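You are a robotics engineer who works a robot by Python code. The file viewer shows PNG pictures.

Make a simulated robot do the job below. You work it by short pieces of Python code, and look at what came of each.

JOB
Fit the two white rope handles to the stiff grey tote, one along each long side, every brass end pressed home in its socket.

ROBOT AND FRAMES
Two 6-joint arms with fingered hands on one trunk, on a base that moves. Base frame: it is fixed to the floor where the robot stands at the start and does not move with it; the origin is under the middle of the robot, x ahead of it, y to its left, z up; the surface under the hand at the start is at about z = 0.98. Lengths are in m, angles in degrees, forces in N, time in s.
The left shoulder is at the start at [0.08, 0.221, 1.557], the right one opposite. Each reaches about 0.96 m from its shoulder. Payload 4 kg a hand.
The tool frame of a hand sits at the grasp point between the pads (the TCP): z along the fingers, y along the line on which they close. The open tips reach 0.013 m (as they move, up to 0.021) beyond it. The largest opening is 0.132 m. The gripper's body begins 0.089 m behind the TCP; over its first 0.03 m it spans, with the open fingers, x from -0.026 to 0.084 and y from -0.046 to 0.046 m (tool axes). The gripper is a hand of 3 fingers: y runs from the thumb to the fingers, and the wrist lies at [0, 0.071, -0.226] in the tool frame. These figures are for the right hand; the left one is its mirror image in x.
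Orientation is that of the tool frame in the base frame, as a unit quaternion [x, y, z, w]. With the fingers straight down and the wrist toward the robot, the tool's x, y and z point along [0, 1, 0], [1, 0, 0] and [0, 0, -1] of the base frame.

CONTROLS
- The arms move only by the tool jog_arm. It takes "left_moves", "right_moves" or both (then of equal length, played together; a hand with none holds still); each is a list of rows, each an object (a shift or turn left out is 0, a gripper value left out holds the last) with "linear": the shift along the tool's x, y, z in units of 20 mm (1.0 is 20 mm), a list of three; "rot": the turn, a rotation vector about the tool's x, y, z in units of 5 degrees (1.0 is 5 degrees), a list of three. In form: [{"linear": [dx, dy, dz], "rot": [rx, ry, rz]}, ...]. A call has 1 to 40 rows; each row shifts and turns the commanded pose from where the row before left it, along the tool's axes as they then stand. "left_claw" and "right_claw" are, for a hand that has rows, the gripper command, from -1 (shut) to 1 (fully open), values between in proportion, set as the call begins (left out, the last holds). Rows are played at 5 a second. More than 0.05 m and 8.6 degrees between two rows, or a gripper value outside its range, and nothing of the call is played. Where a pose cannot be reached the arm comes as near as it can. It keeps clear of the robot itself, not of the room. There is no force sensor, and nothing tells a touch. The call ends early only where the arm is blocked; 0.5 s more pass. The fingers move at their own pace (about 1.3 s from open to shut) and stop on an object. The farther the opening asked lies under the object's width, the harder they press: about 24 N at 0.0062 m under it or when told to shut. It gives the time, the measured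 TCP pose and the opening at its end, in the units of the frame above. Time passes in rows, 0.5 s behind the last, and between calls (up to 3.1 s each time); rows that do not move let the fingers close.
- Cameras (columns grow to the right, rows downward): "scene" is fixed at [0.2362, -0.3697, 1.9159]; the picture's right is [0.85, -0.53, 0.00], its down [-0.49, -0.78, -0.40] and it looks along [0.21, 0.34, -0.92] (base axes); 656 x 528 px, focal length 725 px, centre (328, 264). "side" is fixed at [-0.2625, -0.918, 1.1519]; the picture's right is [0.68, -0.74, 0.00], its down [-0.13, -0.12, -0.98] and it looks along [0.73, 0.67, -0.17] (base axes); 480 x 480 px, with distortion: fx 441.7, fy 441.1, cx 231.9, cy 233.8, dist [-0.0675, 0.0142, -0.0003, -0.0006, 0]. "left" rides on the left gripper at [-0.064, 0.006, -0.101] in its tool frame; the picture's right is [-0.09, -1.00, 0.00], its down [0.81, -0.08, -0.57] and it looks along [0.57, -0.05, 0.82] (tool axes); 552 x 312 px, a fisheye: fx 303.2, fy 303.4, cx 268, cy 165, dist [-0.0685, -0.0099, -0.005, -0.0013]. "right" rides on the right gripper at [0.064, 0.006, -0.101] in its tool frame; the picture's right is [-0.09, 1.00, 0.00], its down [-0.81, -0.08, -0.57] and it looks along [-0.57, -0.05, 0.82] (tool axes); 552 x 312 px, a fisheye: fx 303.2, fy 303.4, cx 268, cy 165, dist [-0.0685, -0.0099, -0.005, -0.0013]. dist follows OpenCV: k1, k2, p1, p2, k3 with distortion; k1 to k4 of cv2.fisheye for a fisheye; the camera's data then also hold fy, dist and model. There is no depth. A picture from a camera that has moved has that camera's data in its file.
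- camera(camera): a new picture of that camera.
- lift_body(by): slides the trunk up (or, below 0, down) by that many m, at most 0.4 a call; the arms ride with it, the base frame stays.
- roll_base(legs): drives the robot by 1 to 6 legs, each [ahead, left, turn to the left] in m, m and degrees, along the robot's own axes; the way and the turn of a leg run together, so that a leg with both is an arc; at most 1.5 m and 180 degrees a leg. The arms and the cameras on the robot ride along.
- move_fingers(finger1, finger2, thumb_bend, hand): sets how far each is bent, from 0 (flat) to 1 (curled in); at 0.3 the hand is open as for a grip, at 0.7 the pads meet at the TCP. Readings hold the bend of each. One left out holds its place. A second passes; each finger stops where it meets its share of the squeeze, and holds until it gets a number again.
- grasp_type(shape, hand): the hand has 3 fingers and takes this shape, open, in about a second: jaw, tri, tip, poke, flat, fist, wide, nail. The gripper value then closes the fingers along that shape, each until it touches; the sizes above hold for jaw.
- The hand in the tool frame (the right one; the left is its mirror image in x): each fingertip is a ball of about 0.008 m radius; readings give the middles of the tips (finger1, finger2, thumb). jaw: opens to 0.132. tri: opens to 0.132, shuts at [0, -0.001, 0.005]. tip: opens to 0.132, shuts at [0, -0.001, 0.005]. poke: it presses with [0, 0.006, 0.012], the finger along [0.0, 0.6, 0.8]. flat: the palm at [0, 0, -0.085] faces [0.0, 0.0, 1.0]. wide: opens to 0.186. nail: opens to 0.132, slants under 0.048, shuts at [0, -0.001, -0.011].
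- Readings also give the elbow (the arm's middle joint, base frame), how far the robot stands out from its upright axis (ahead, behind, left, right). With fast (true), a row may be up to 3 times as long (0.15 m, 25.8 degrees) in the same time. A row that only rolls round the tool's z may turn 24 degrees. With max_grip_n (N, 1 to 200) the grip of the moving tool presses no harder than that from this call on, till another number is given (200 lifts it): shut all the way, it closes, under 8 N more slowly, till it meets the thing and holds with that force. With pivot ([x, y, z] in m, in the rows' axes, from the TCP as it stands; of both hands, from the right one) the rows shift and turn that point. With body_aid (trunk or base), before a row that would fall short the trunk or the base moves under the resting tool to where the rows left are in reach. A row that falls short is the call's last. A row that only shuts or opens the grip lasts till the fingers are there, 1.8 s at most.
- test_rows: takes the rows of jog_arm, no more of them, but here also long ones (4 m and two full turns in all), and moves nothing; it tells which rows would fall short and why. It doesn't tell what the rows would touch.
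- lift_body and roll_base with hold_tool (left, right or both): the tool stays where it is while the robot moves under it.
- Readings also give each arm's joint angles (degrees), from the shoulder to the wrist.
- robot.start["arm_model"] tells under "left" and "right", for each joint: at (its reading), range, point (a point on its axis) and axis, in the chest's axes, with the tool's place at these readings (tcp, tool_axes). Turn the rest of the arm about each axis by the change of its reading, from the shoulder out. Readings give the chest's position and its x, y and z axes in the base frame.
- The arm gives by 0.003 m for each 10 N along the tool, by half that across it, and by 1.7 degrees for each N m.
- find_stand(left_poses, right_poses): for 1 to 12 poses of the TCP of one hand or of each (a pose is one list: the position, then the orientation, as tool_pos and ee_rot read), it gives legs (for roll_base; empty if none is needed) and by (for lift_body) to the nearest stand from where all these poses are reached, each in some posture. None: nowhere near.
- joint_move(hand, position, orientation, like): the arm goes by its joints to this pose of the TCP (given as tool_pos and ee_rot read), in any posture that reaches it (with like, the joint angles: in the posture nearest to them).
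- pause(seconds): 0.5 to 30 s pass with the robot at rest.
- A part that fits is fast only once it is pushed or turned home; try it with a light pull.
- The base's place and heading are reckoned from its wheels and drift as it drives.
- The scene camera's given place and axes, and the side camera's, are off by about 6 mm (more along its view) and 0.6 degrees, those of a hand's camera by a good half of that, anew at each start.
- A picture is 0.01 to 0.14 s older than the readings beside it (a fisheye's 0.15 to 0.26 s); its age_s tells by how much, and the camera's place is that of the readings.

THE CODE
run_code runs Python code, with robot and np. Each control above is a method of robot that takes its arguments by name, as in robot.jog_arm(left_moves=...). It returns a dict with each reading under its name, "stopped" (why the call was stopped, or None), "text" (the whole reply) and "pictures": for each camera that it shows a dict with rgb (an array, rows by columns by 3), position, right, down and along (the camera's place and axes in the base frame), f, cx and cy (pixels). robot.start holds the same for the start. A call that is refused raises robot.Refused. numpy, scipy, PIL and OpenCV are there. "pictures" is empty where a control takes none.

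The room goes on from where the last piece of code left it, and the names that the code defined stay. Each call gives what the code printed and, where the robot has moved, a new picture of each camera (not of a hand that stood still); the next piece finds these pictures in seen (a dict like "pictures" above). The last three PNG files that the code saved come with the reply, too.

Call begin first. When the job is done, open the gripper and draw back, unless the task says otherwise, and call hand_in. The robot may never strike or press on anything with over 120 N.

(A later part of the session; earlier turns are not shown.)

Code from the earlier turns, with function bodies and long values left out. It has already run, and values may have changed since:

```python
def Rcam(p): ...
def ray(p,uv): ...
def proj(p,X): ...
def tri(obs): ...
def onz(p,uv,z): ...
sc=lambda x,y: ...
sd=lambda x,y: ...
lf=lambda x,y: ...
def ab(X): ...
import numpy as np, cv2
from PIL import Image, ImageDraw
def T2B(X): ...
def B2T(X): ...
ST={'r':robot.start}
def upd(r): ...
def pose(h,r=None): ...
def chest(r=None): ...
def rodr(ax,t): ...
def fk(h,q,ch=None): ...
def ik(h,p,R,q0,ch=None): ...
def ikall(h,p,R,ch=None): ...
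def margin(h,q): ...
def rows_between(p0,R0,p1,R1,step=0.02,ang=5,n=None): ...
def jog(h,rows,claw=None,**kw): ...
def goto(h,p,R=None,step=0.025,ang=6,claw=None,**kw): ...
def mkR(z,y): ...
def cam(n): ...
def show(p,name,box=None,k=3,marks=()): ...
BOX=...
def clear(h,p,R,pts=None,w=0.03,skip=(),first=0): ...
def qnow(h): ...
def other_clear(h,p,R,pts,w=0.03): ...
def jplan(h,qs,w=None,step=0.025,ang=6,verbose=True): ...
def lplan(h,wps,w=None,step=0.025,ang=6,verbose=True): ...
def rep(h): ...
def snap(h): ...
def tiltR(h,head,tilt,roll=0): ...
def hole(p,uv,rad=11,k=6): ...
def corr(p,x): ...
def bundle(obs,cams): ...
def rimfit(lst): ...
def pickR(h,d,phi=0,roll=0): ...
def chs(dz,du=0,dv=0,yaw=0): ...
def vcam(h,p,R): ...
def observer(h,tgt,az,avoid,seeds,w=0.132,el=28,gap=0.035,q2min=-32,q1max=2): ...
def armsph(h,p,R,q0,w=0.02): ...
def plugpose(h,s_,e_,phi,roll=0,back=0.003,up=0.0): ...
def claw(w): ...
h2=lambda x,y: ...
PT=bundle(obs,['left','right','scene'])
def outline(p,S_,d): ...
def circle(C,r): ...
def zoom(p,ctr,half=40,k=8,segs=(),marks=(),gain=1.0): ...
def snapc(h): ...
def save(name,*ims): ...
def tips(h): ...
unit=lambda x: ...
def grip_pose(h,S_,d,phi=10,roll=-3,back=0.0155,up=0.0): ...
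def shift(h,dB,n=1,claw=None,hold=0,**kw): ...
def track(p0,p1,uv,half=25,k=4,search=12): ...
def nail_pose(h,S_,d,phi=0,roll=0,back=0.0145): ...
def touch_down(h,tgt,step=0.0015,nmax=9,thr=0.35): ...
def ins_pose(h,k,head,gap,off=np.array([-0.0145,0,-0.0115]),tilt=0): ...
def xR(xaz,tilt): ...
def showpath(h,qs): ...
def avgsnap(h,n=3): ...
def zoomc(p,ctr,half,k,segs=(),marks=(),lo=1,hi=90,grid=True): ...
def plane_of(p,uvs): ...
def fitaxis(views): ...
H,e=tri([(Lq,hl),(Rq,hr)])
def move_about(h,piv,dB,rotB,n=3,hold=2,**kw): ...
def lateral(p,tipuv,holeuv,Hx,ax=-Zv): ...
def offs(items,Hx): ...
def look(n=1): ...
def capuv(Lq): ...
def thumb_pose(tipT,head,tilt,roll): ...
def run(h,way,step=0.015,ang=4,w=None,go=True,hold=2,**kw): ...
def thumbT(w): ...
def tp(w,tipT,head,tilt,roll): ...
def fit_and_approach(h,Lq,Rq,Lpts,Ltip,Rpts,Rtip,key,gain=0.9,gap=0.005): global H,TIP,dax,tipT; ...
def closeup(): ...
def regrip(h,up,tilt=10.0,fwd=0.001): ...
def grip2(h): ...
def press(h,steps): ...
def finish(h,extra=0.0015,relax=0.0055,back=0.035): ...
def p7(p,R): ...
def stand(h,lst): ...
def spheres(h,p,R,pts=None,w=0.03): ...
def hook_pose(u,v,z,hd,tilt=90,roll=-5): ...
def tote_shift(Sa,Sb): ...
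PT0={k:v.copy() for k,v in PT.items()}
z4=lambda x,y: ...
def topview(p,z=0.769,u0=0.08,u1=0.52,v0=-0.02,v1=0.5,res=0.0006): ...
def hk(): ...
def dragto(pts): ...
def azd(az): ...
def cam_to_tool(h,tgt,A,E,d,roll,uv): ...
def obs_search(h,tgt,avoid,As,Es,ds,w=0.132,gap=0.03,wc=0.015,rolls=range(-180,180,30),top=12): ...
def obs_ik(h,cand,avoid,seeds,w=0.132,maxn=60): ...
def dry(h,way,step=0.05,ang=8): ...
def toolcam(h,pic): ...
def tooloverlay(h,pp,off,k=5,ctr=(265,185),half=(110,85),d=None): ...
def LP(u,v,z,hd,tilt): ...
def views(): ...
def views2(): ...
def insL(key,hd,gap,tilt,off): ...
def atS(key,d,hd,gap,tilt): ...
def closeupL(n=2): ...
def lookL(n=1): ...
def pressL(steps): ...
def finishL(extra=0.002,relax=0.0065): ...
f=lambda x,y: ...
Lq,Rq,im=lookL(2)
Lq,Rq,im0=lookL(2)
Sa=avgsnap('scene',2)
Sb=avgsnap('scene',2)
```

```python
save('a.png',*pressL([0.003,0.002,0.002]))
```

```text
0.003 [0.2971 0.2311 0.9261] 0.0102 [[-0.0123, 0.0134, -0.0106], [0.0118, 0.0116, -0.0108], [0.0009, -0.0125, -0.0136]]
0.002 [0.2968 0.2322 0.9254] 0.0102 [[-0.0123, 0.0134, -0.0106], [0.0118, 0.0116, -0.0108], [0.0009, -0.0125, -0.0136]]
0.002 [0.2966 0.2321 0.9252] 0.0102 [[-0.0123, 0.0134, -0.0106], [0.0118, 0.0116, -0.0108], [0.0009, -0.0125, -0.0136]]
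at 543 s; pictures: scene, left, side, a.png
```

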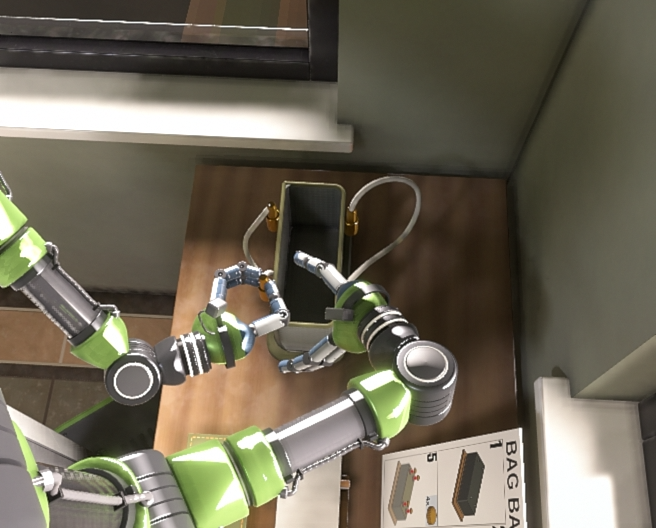

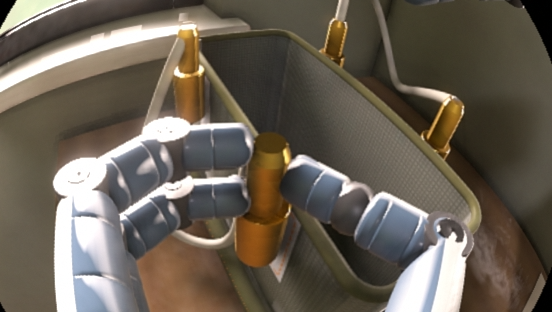

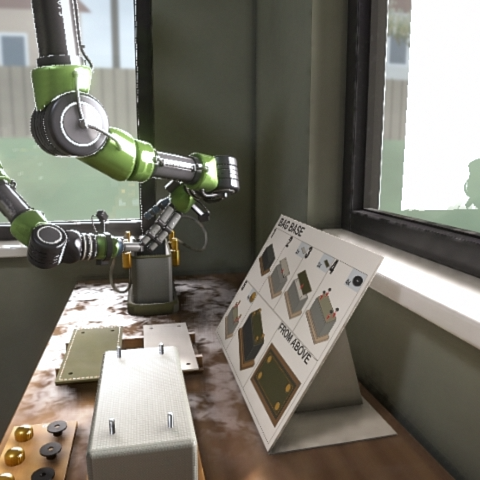

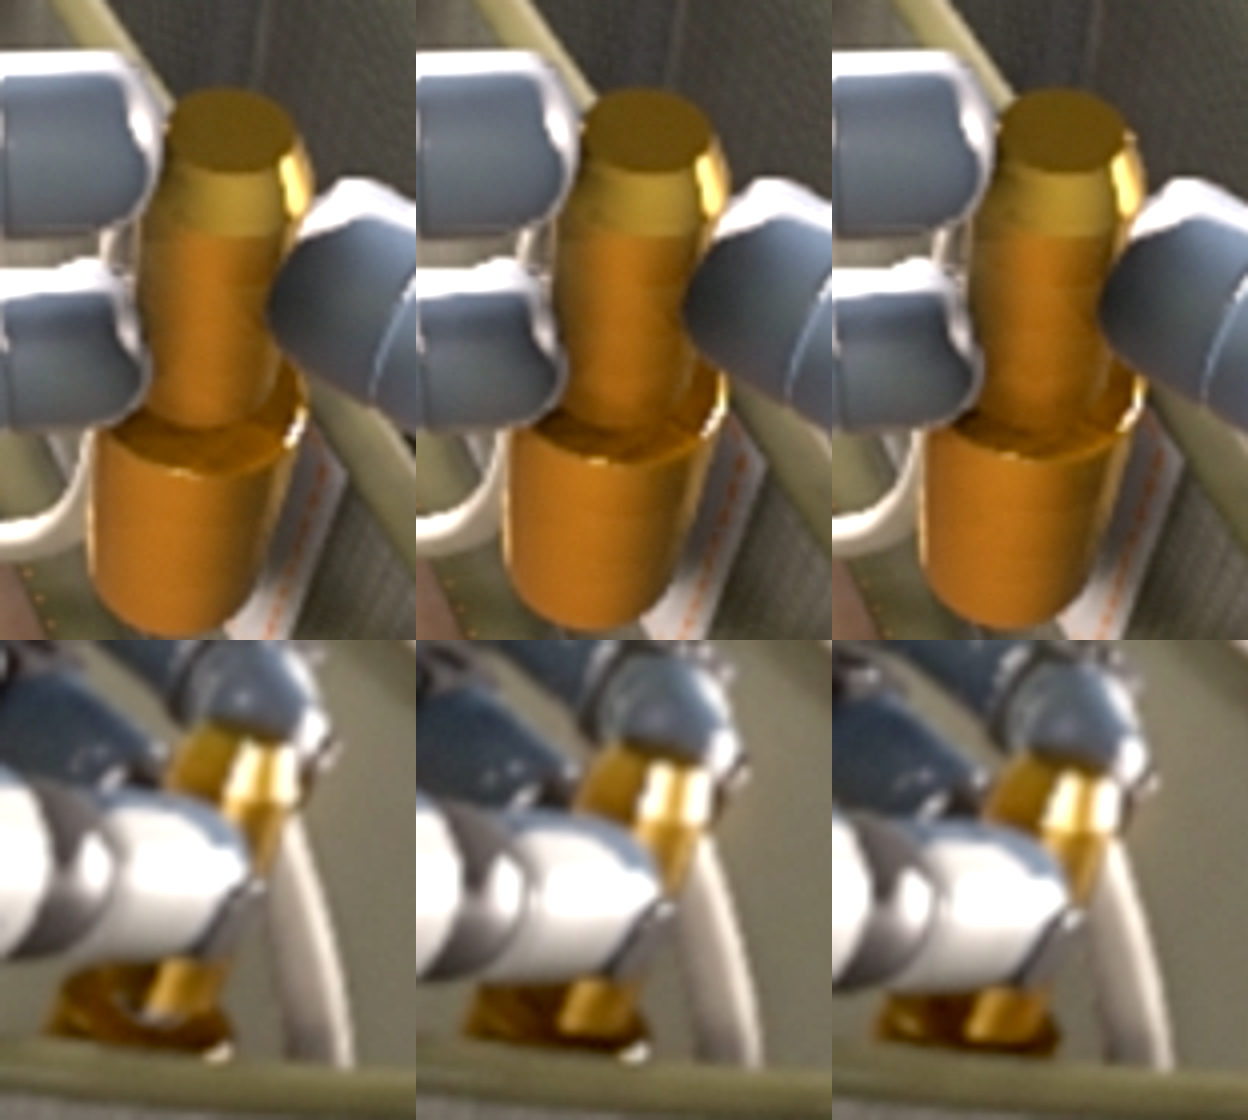

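```python
finishL()
p,R=pose('left'); shift('left',-0.03*R[:,2]+np.array([0,0,0.014]),4,hold=3); rep('left')
Lq=avgsnap('left',2); Rq=avgsnap('right',3)
save('a.png',zoomc(Rq,H+[0,0,0.012],(30,36),12,hi=97)[0][::-1,::-1],zoomc(Lq,H+[0,0,0.005],(45,54),8,hi=97)[0])
```

```text
press [0.2968 0.232  0.9252] (array([ 0.1667, -0.5   ]), 0.989) (array([ 0.5   , -0.1667]), 0.994)
relax [0.2967 0.2321 0.9256] (array([0.6667, 0.3333]), 0.983) (array([0.5, 0. ]), 0.994)
pull [0.2962 0.2314 0.9307] (array([0.3333, 0.1667]), 0.925) 0.0107
left T [0.2812 0.2082 0.9485] z [ 0.495  0.851 -0.174] y [-0.866  0.501 -0.009] q [-81.2, -10.0, 0.0, 67.6, 83.8, 67.0, 39.2] w 0.0318 t 550.1
  ! left joints allow a turn about the tool's z of: [150.0, -70.0]
at 550 s; pictures: scene, left, side, b.png, a.png
```

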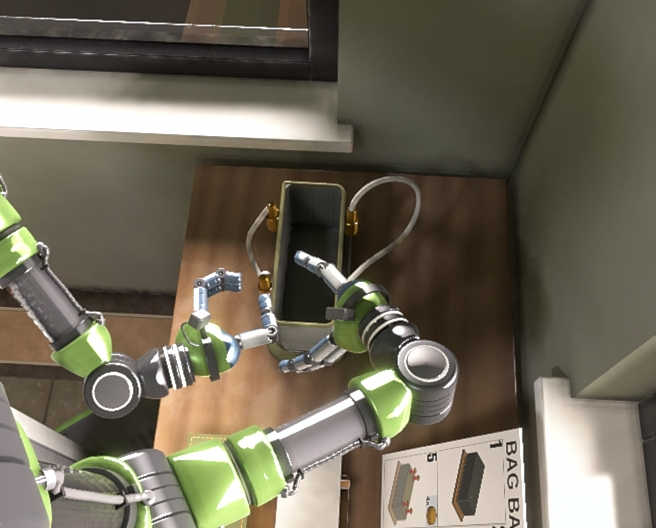

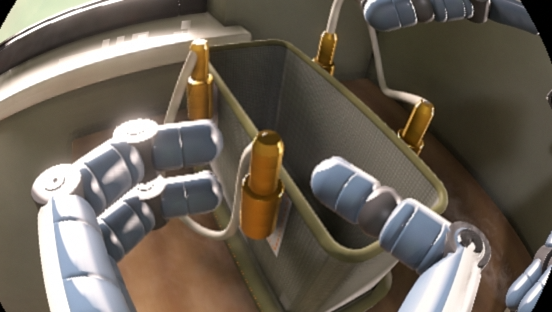

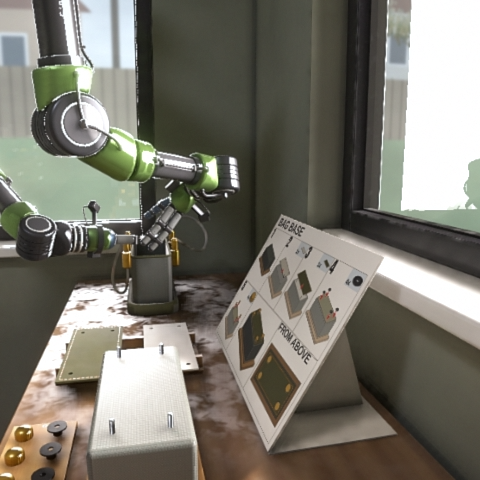

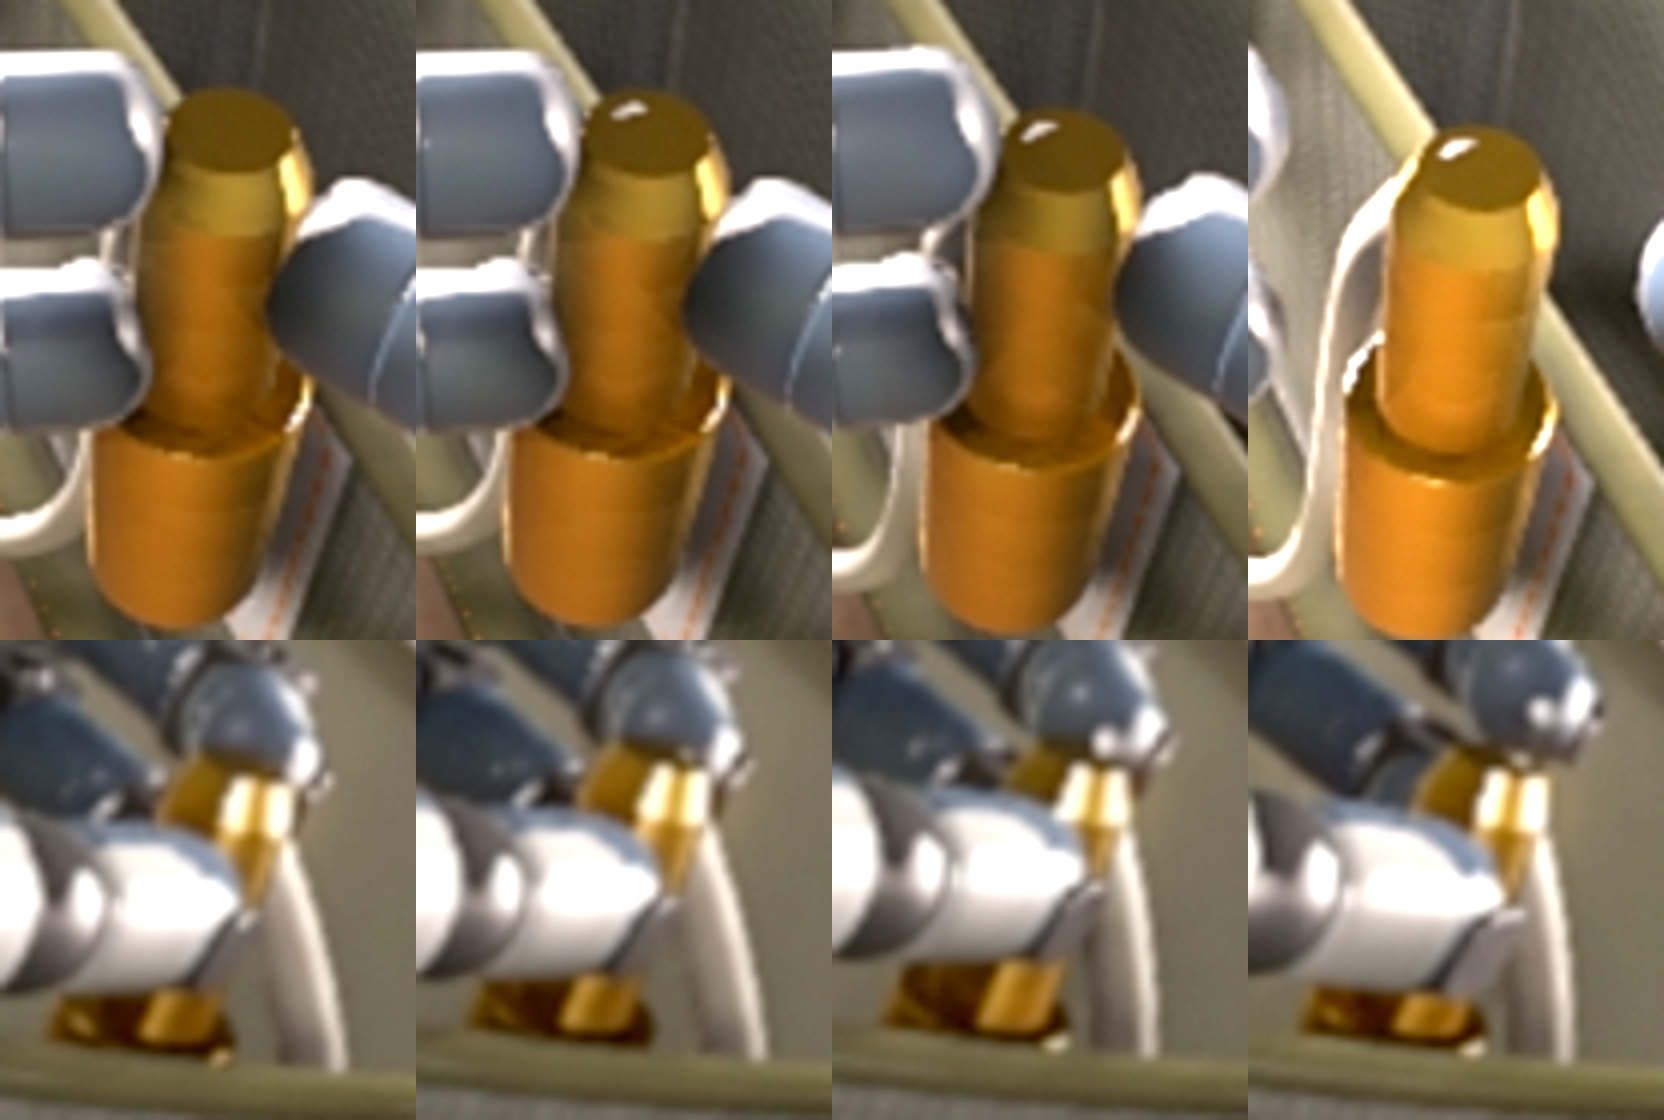

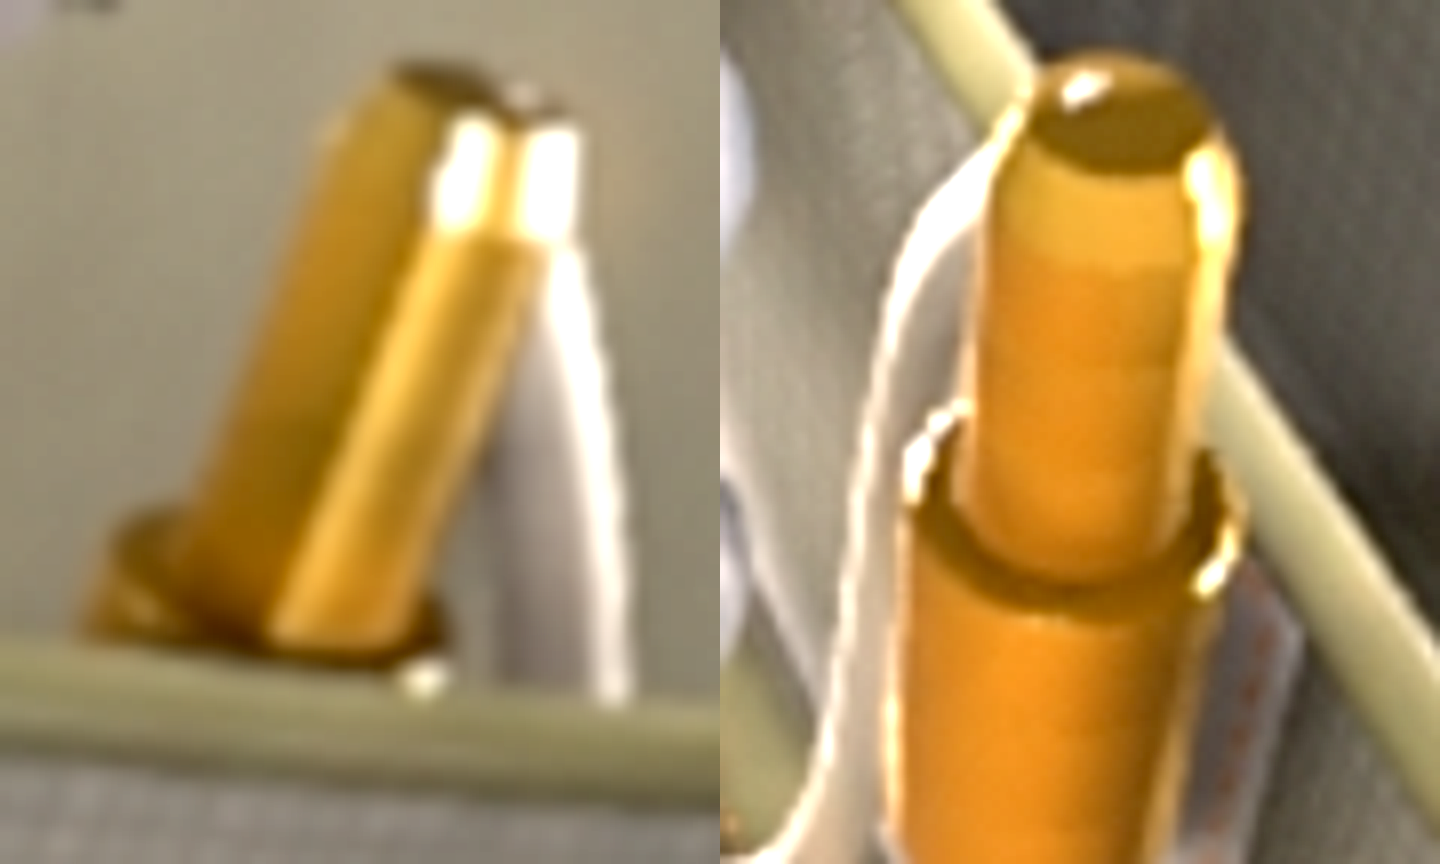

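```python
BOX['plugR1']=([0.284,0.215,0.9],[0.30,0.24,0.945]); BOX['ropeA']=([0.24,0.22,0.76],[0.29,0.35,0.94])
if run('left',[LP(0.245,0.215,1.0,66,14),LP(0.2,0.28,1.10,80,18),LP(0.19,0.31,1.17,82,15)],step=0.02,ang=5):
    upd(robot.grasp_type(shape='jaw',hand='left')); print(ST['r']['left_grip_width'])
tg=T2B([0.357,0.26,0.915])
for A,E,d,roll in ((90,6,0.26,150),(92,8,0.25,150),(100,8,0.25,150),(90,8,0.25,135)):
    pV,RV=cam_to_tool('right',tg,A,E,d,roll,(268,70)); qV,e=ik('right',pV,RV,qnow('right')); f_=fk('right',qV)
    print(A,E,d,roll,B2T(pV).round(3),qV.round(0),round(e,1),clear('right',pV,RV,f_[2],0.132),other_clear('right',pV,RV,f_[2],0.132))
```

```text
rows 15 ikerr 0.0 maxdq 5.0 margin 22.0 clear (0.0077, 'ropeA', 0) at 0 other 0.043 qend [-74. -30.   0. 125. 102.  83.   3.]
left T [0.1918 0.3093 1.1727] z [ 0.139  0.956 -0.257] y [-0.99   0.144 -0.001] q [-74.7, -30.0, 0.0, 125.5, 102.0, 83.4, 2.8] w 0.0319 t 553.7
  ! left joints allow a turn about the tool's z of: [80.0, -80.0]
0.1309
90 6 0.26 150 [0.346 0.12  0.959] [ -0. -32.   0.  85. 156. -41.  72.] 0.0 (0.0385, 'tote', 0) 0.184
92 8 0.25 150 [0.35  0.131 0.963] [ -1. -31.   0.  87. 152. -38.  74.] 0.0 (0.0298, 'tote', 0) 0.18
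100 8 0.25 150 [0.368 0.132 0.963] [ 13. -27.   0.  85. 123. -49.  97.] 0.0 (0.0341, 'tote', 4) 0.154
90 8 0.25 135 [0.338 0.131 0.959] [ -7. -30.   0.  81. 164. -51.  52.] 2.6 (0.029, 'tote', 4) 0.191
at 555 s; pictures: scene, left, side
```

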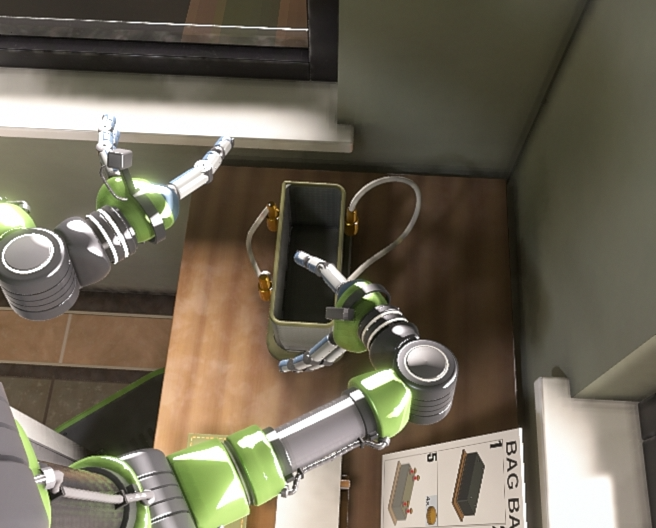

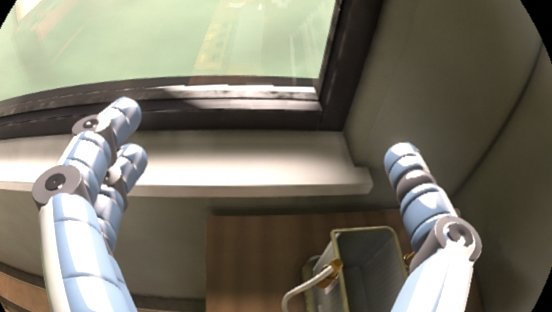

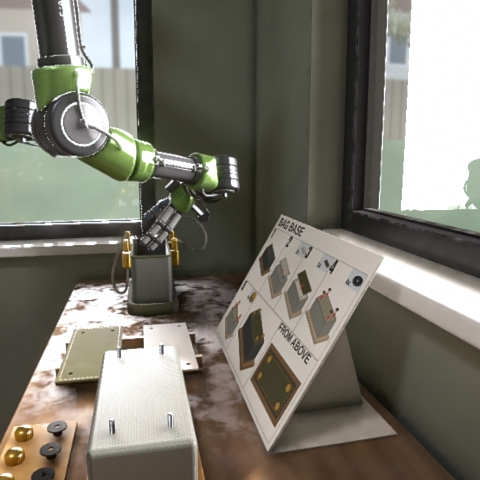

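```python
pV,RV=cam_to_tool('right',tg,96,8,0.255,150,(268,70)); p,R=pose('right')
way=[(p+T2B([0,-0.02,0.04]),R),(pV+T2B([0,-0.01,0.05]),RV),(pV,RV)]
rows=lplan('right',way,step=0.02,ang=5)
cl=[]
if run('right',way,step=0.02,ang=5,go=False):
    run('right',way,step=0.02,ang=5,hold=3)
    Rq=avgsnap('right',4)
    Pn={'R1':PT['R1'],'R2':PT['R2'],'W1':PT0['W1']+T2B([-0.0056,-0.002,0]),'W2':PT0['W2']+T2B([-0.002,-0.002,0])}
    save('a.png',*[zoomc(Rq,Pn[k]+[0,0,0.003],(22,34),10,hi=97)[0][::-1,::-1] for k in ('R1','R2','W1','W2')])
    save('b.png',np.array(Image.fromarray(Rq['rgb'][::-1,::-1]).resize((1104,624),Image.BICUBIC)))
```

```text
rows 20 ikerr 0.0 maxdq 9.2 margin 20.8 clear (0.0368, 'tote', 4) at 19 other 0.129 qend [ 10. -29.   0.  87. 132. -45.  90.]
rows 20 ikerr 0.0 maxdq 9.2 margin 20.8 clear (0.0368, 'tote', 4) at 19 other 0.129 qend [ 10. -29.   0.  87. 132. -45.  90.]
right hand would fall short: row 13, 14, 15, 16, 17 (row 13: the arm would meet the robot's body; short by 0.002 m and 4.0 degrees; another posture of the arm reaches the last pose; with body_aid the robot looks for a place from which the rows are in reach)
at 555 s; pictures: scene, side
```

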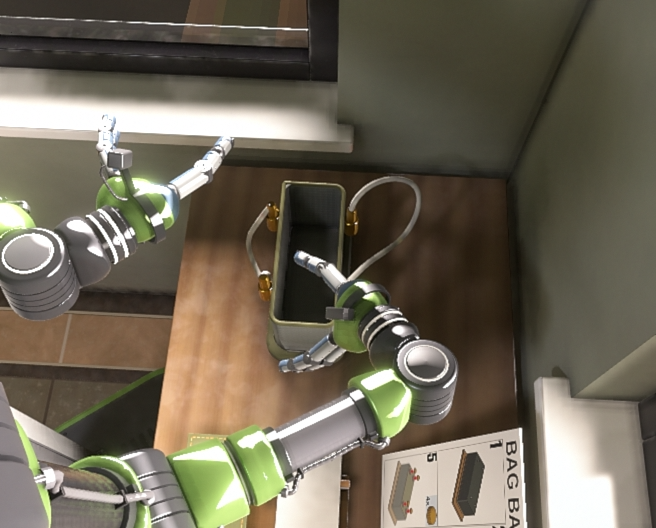

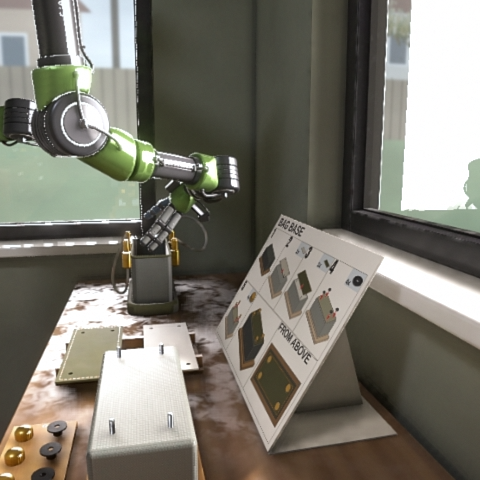

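```python
p,R=pose('right'); done=False
for A,E,d in ((112,12,0.235),(118,14,0.235),(125,16,0.235)):
    pV,RV=cam_to_tool('right',tg,A,E,d,150,(268,75)); qV,e=ik('right',pV,RV,qnow('right')); c=clear('right',pV,RV,fk('right',qV)[2],0.132); print(A,c,qV.round(0))
    way=[(p+T2B([0,-0.01,0.03]),R),(pV+T2B([0,0,0.03]),RV),(pV,RV)]
    if c[0]>0.025 and run('right',way,step=0.02,ang=5,go=False):
        run('right',way,step=0.02,ang=5,hold=3); done=True; break
if done:
    Rq=avgsnap('right',4)
    Pn={'R1':PT['R1'],'R2':PT['R2'],'W1':PT0['W1']+T2B([-0.0056,-0.002,0]),'W2':PT0['W2']+T2B([-0.002,-0.002,0])}
    save('a.png',*[zoomc(Rq,Pn[k]+[0,0,0.005],(22,36),10,hi=97)[0][::-1,::-1] for k in ('R1','R2','W1','W2')])
    save('b.png',np.array(Image.fromarray(Rq['rgb'][::-1,::-1]).resize((1104,624),Image.BICUBIC)))
```

```text
112 (0.0283, 'tote', 0) [ 14. -20.   0.  85. 105. -54. 110.]
rows 15 ikerr 0.0 maxdq 4.8 margin 22.8 clear (0.0282, 'tote', 0) at 14 other 0.129 qend [ 14. -20.   0.  85. 105. -54. 110.]
rows 15 ikerr 0.0 maxdq 4.8 margin 22.8 clear (0.0282, 'tote', 0) at 14 other 0.129 qend [ 14. -20.   0.  85. 105. -54. 110.]
right T [0.388  0.154  0.9682] z [-0.206  0.857 -0.473] y [-0.76  -0.444 -0.474] q [13.7, -20.1, 0.0, 86.4, 104.4, -53.4, 110.8] w 0.1311 t 558.3
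  ! right joints allow a turn about the tool's z of: [30.0, -110.0]
at 558 s; pictures: scene, right, side, a.png, b.png
```

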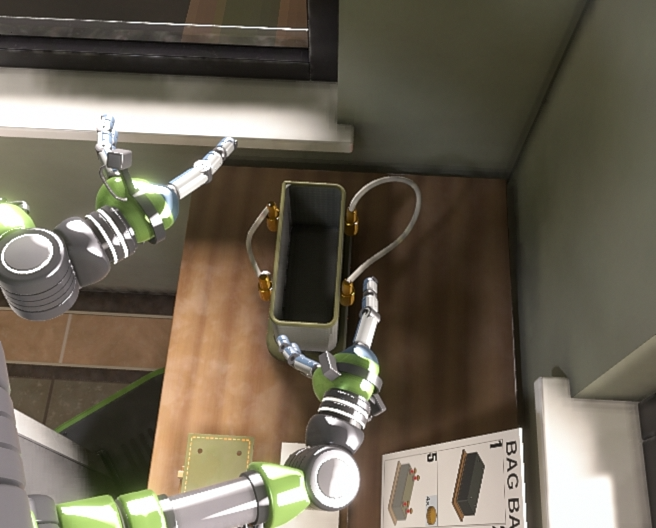

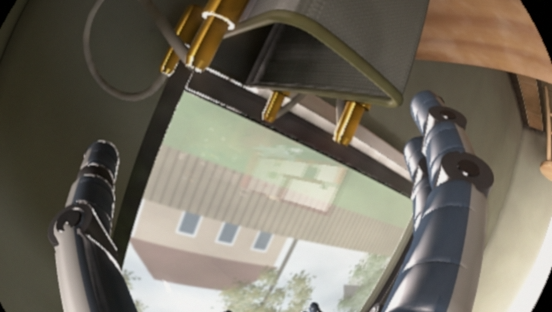

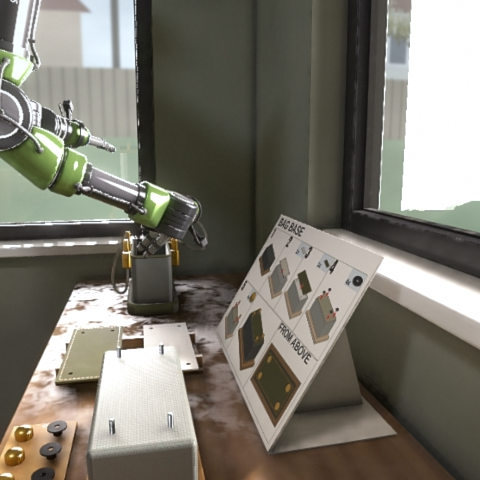

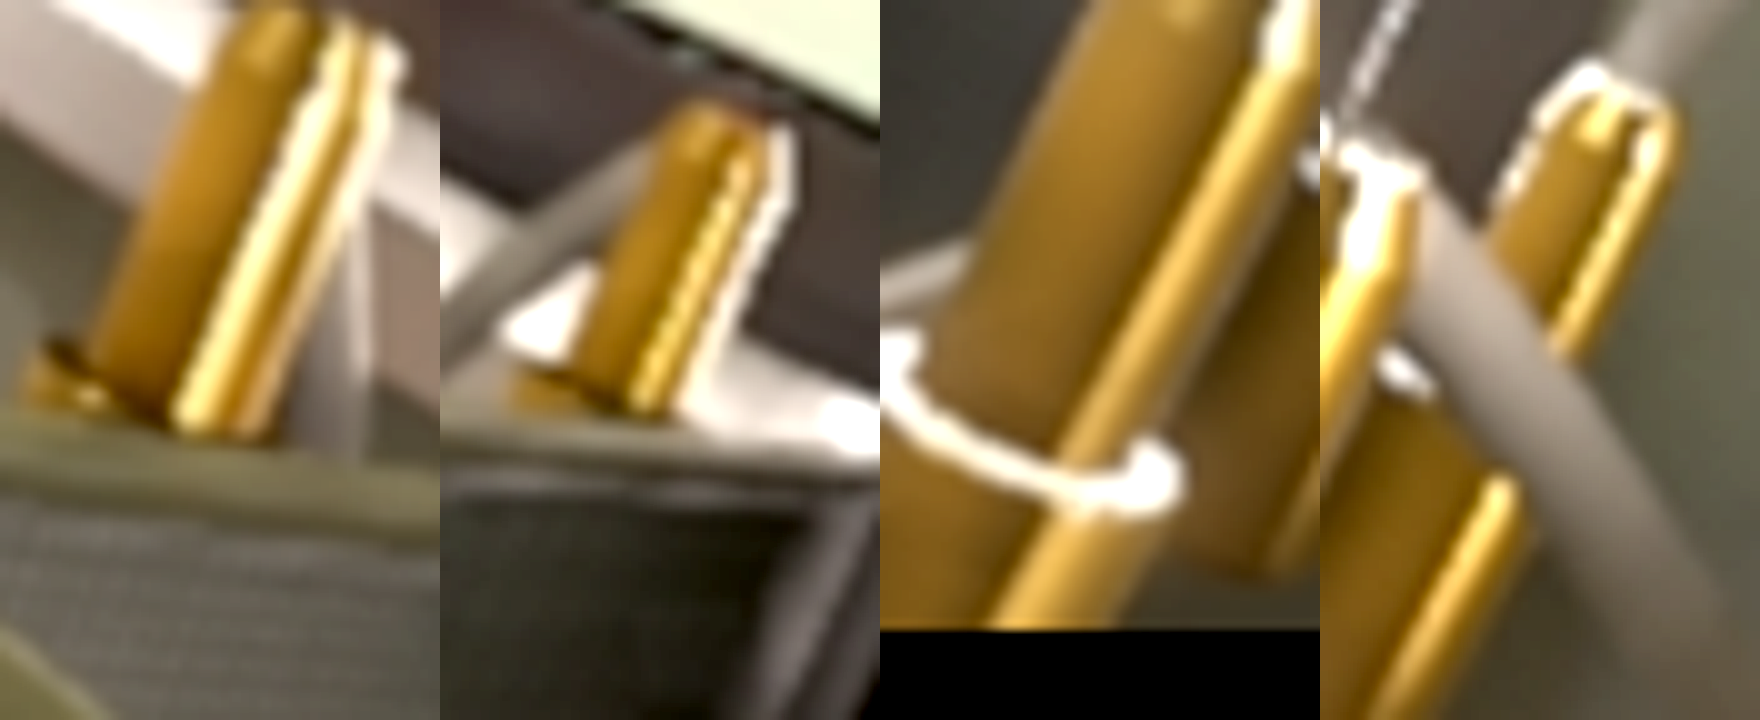

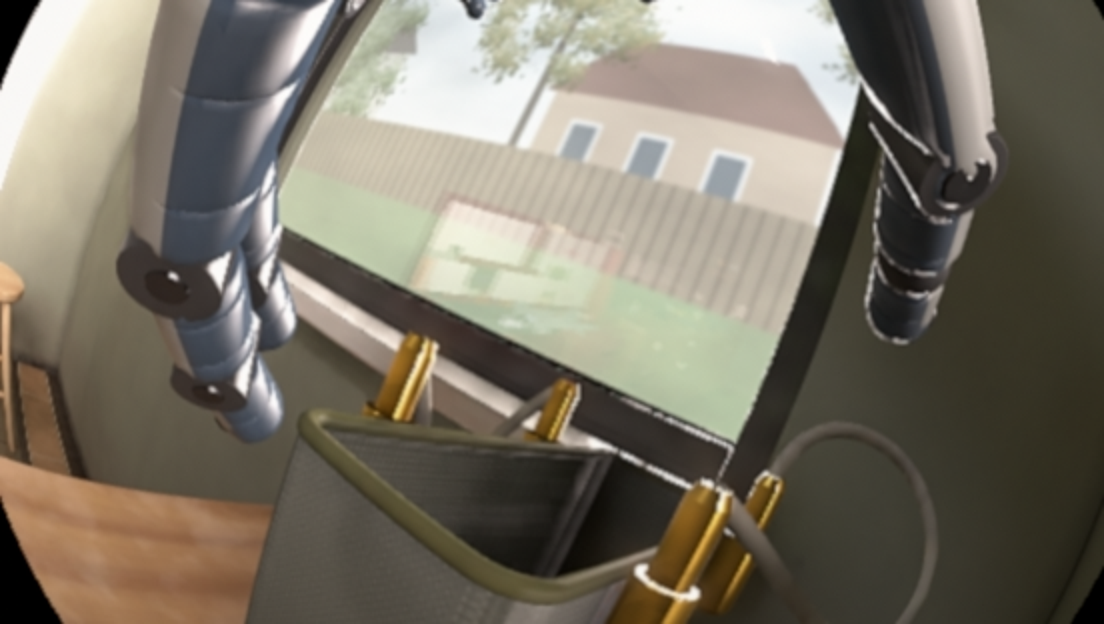

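```python
p,R=pose('right')
pV,RV=cam_to_tool('right',Pn['W2']+[0,0,0.01],105,32,0.27,150,(268,70))
way=[(p+T2B([0,-0.015,0.05]),R),(pV,RV)]
qV,e=ik('right',pV,RV,qnow('right')); c=clear('right',pV,RV,fk('right',qV)[2],0.132); print(c,B2T(pV))
if c[0]>0.03 and run('right',way,step=0.02,ang=5,hold=3):
    Rq=avgsnap('right',4)
    save('a.png',*[zoomc(Rq,Pn[k]+[0,0,0.005],(26,36),11,hi=97)[0][::-1,::-1] for k in ('R2','W2')])
p,R=pose('right')
run('right',[(np.r_[T2B([0.44,0.08,0])[:2],1.17],R)],step=0.02,ang=5,hold=3)
upd(robot.pause(seconds=3))
Sc=avgsnap('scene',2); Sd=avgsnap('side',2)
save('b.png',robot.start['pictures']['scene']['rgb'],Sc['rgb']); save('c.png',robot.start['pictures']['side']['rgb'],Sd['rgb'])
print(ST['r']['left_grip_width'],ST['r']['right_grip_width'])
```

```text
(0.0429, 'plugW1', 0) [0.44   0.223  1.0277]
rows 8 ikerr 0.0 maxdq 14.8 margin 12.3 clear (0.04, 'tote', 0) at 0 other 0.14 qend [ -6. -16.   0. 105.  52. -27. 160.]
right T [0.439  0.2228 1.0285] z [-0.054  0.68  -0.731] y [-0.768 -0.497 -0.405] q [-6.5, -16.4, 0.0, 105.6, 51.3, -27.3, 160.3] w 0.1311 t 560.7
  ! right joints allow a turn about the tool's z of: [0.0, -350.0]
rows 11 ikerr 0.0 maxdq 3.9 margin 11.7 clear (0.0606, 'plugW1', 0) at 0 other 0.127 qend [ 25. -24.   0. 135.  58. -65. 159.]
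right T [0.4405 0.0779 1.1691] z [-0.054  0.68  -0.731] y [-0.768 -0.497 -0.405] q [25.3, -24.6, 0.0, 135.0, 58.3, -64.9, 158.5] w 0.1311 t 563.6
  ! right joints allow a turn about the tool's z of: [0.0, -90.0]
0.1317 0.1311
at 567 s; pictures: scene, right, side, a.png, b.png, c.png
```

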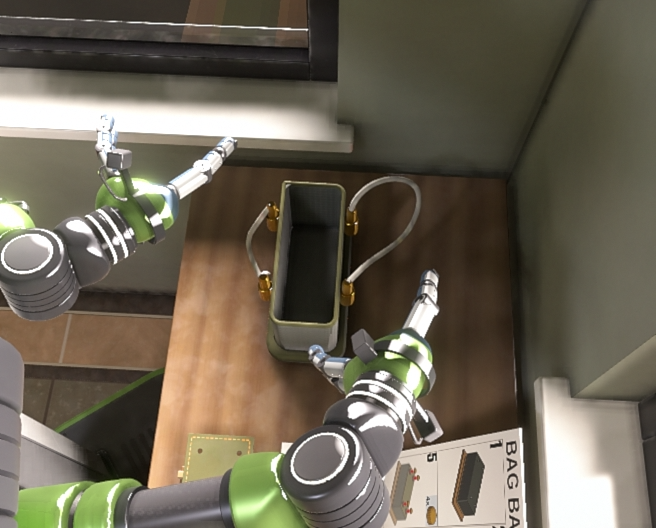

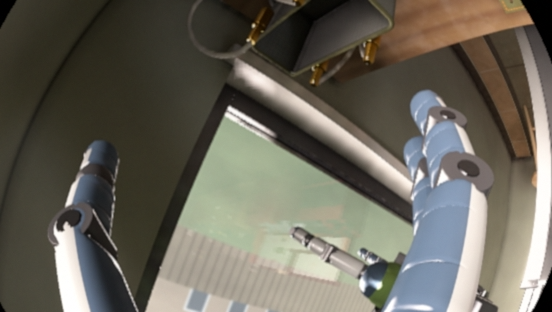

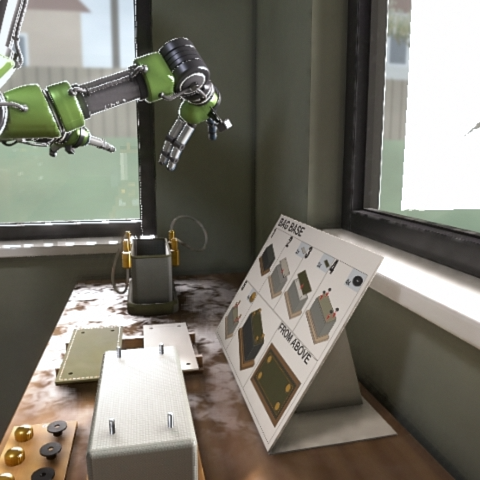

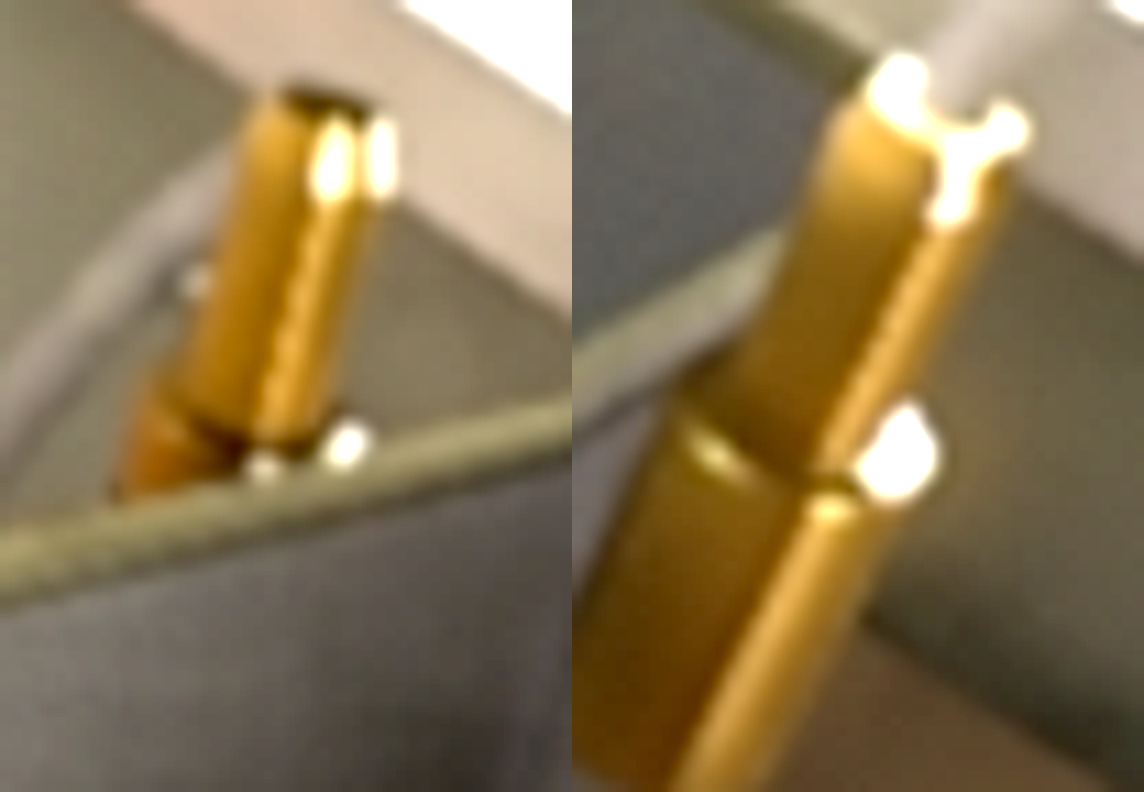

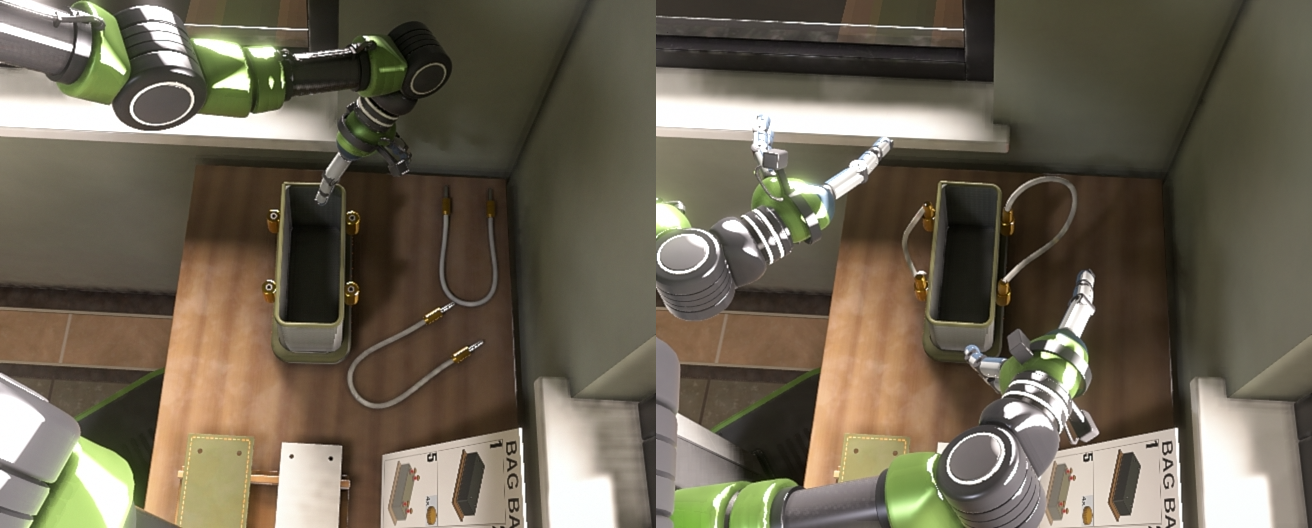

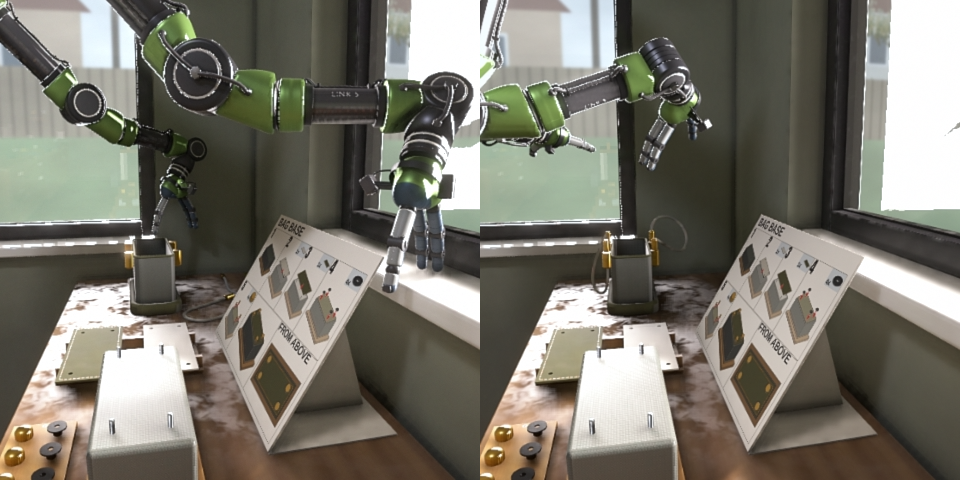

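Request:
hand_in()

```text
Handed in.
```

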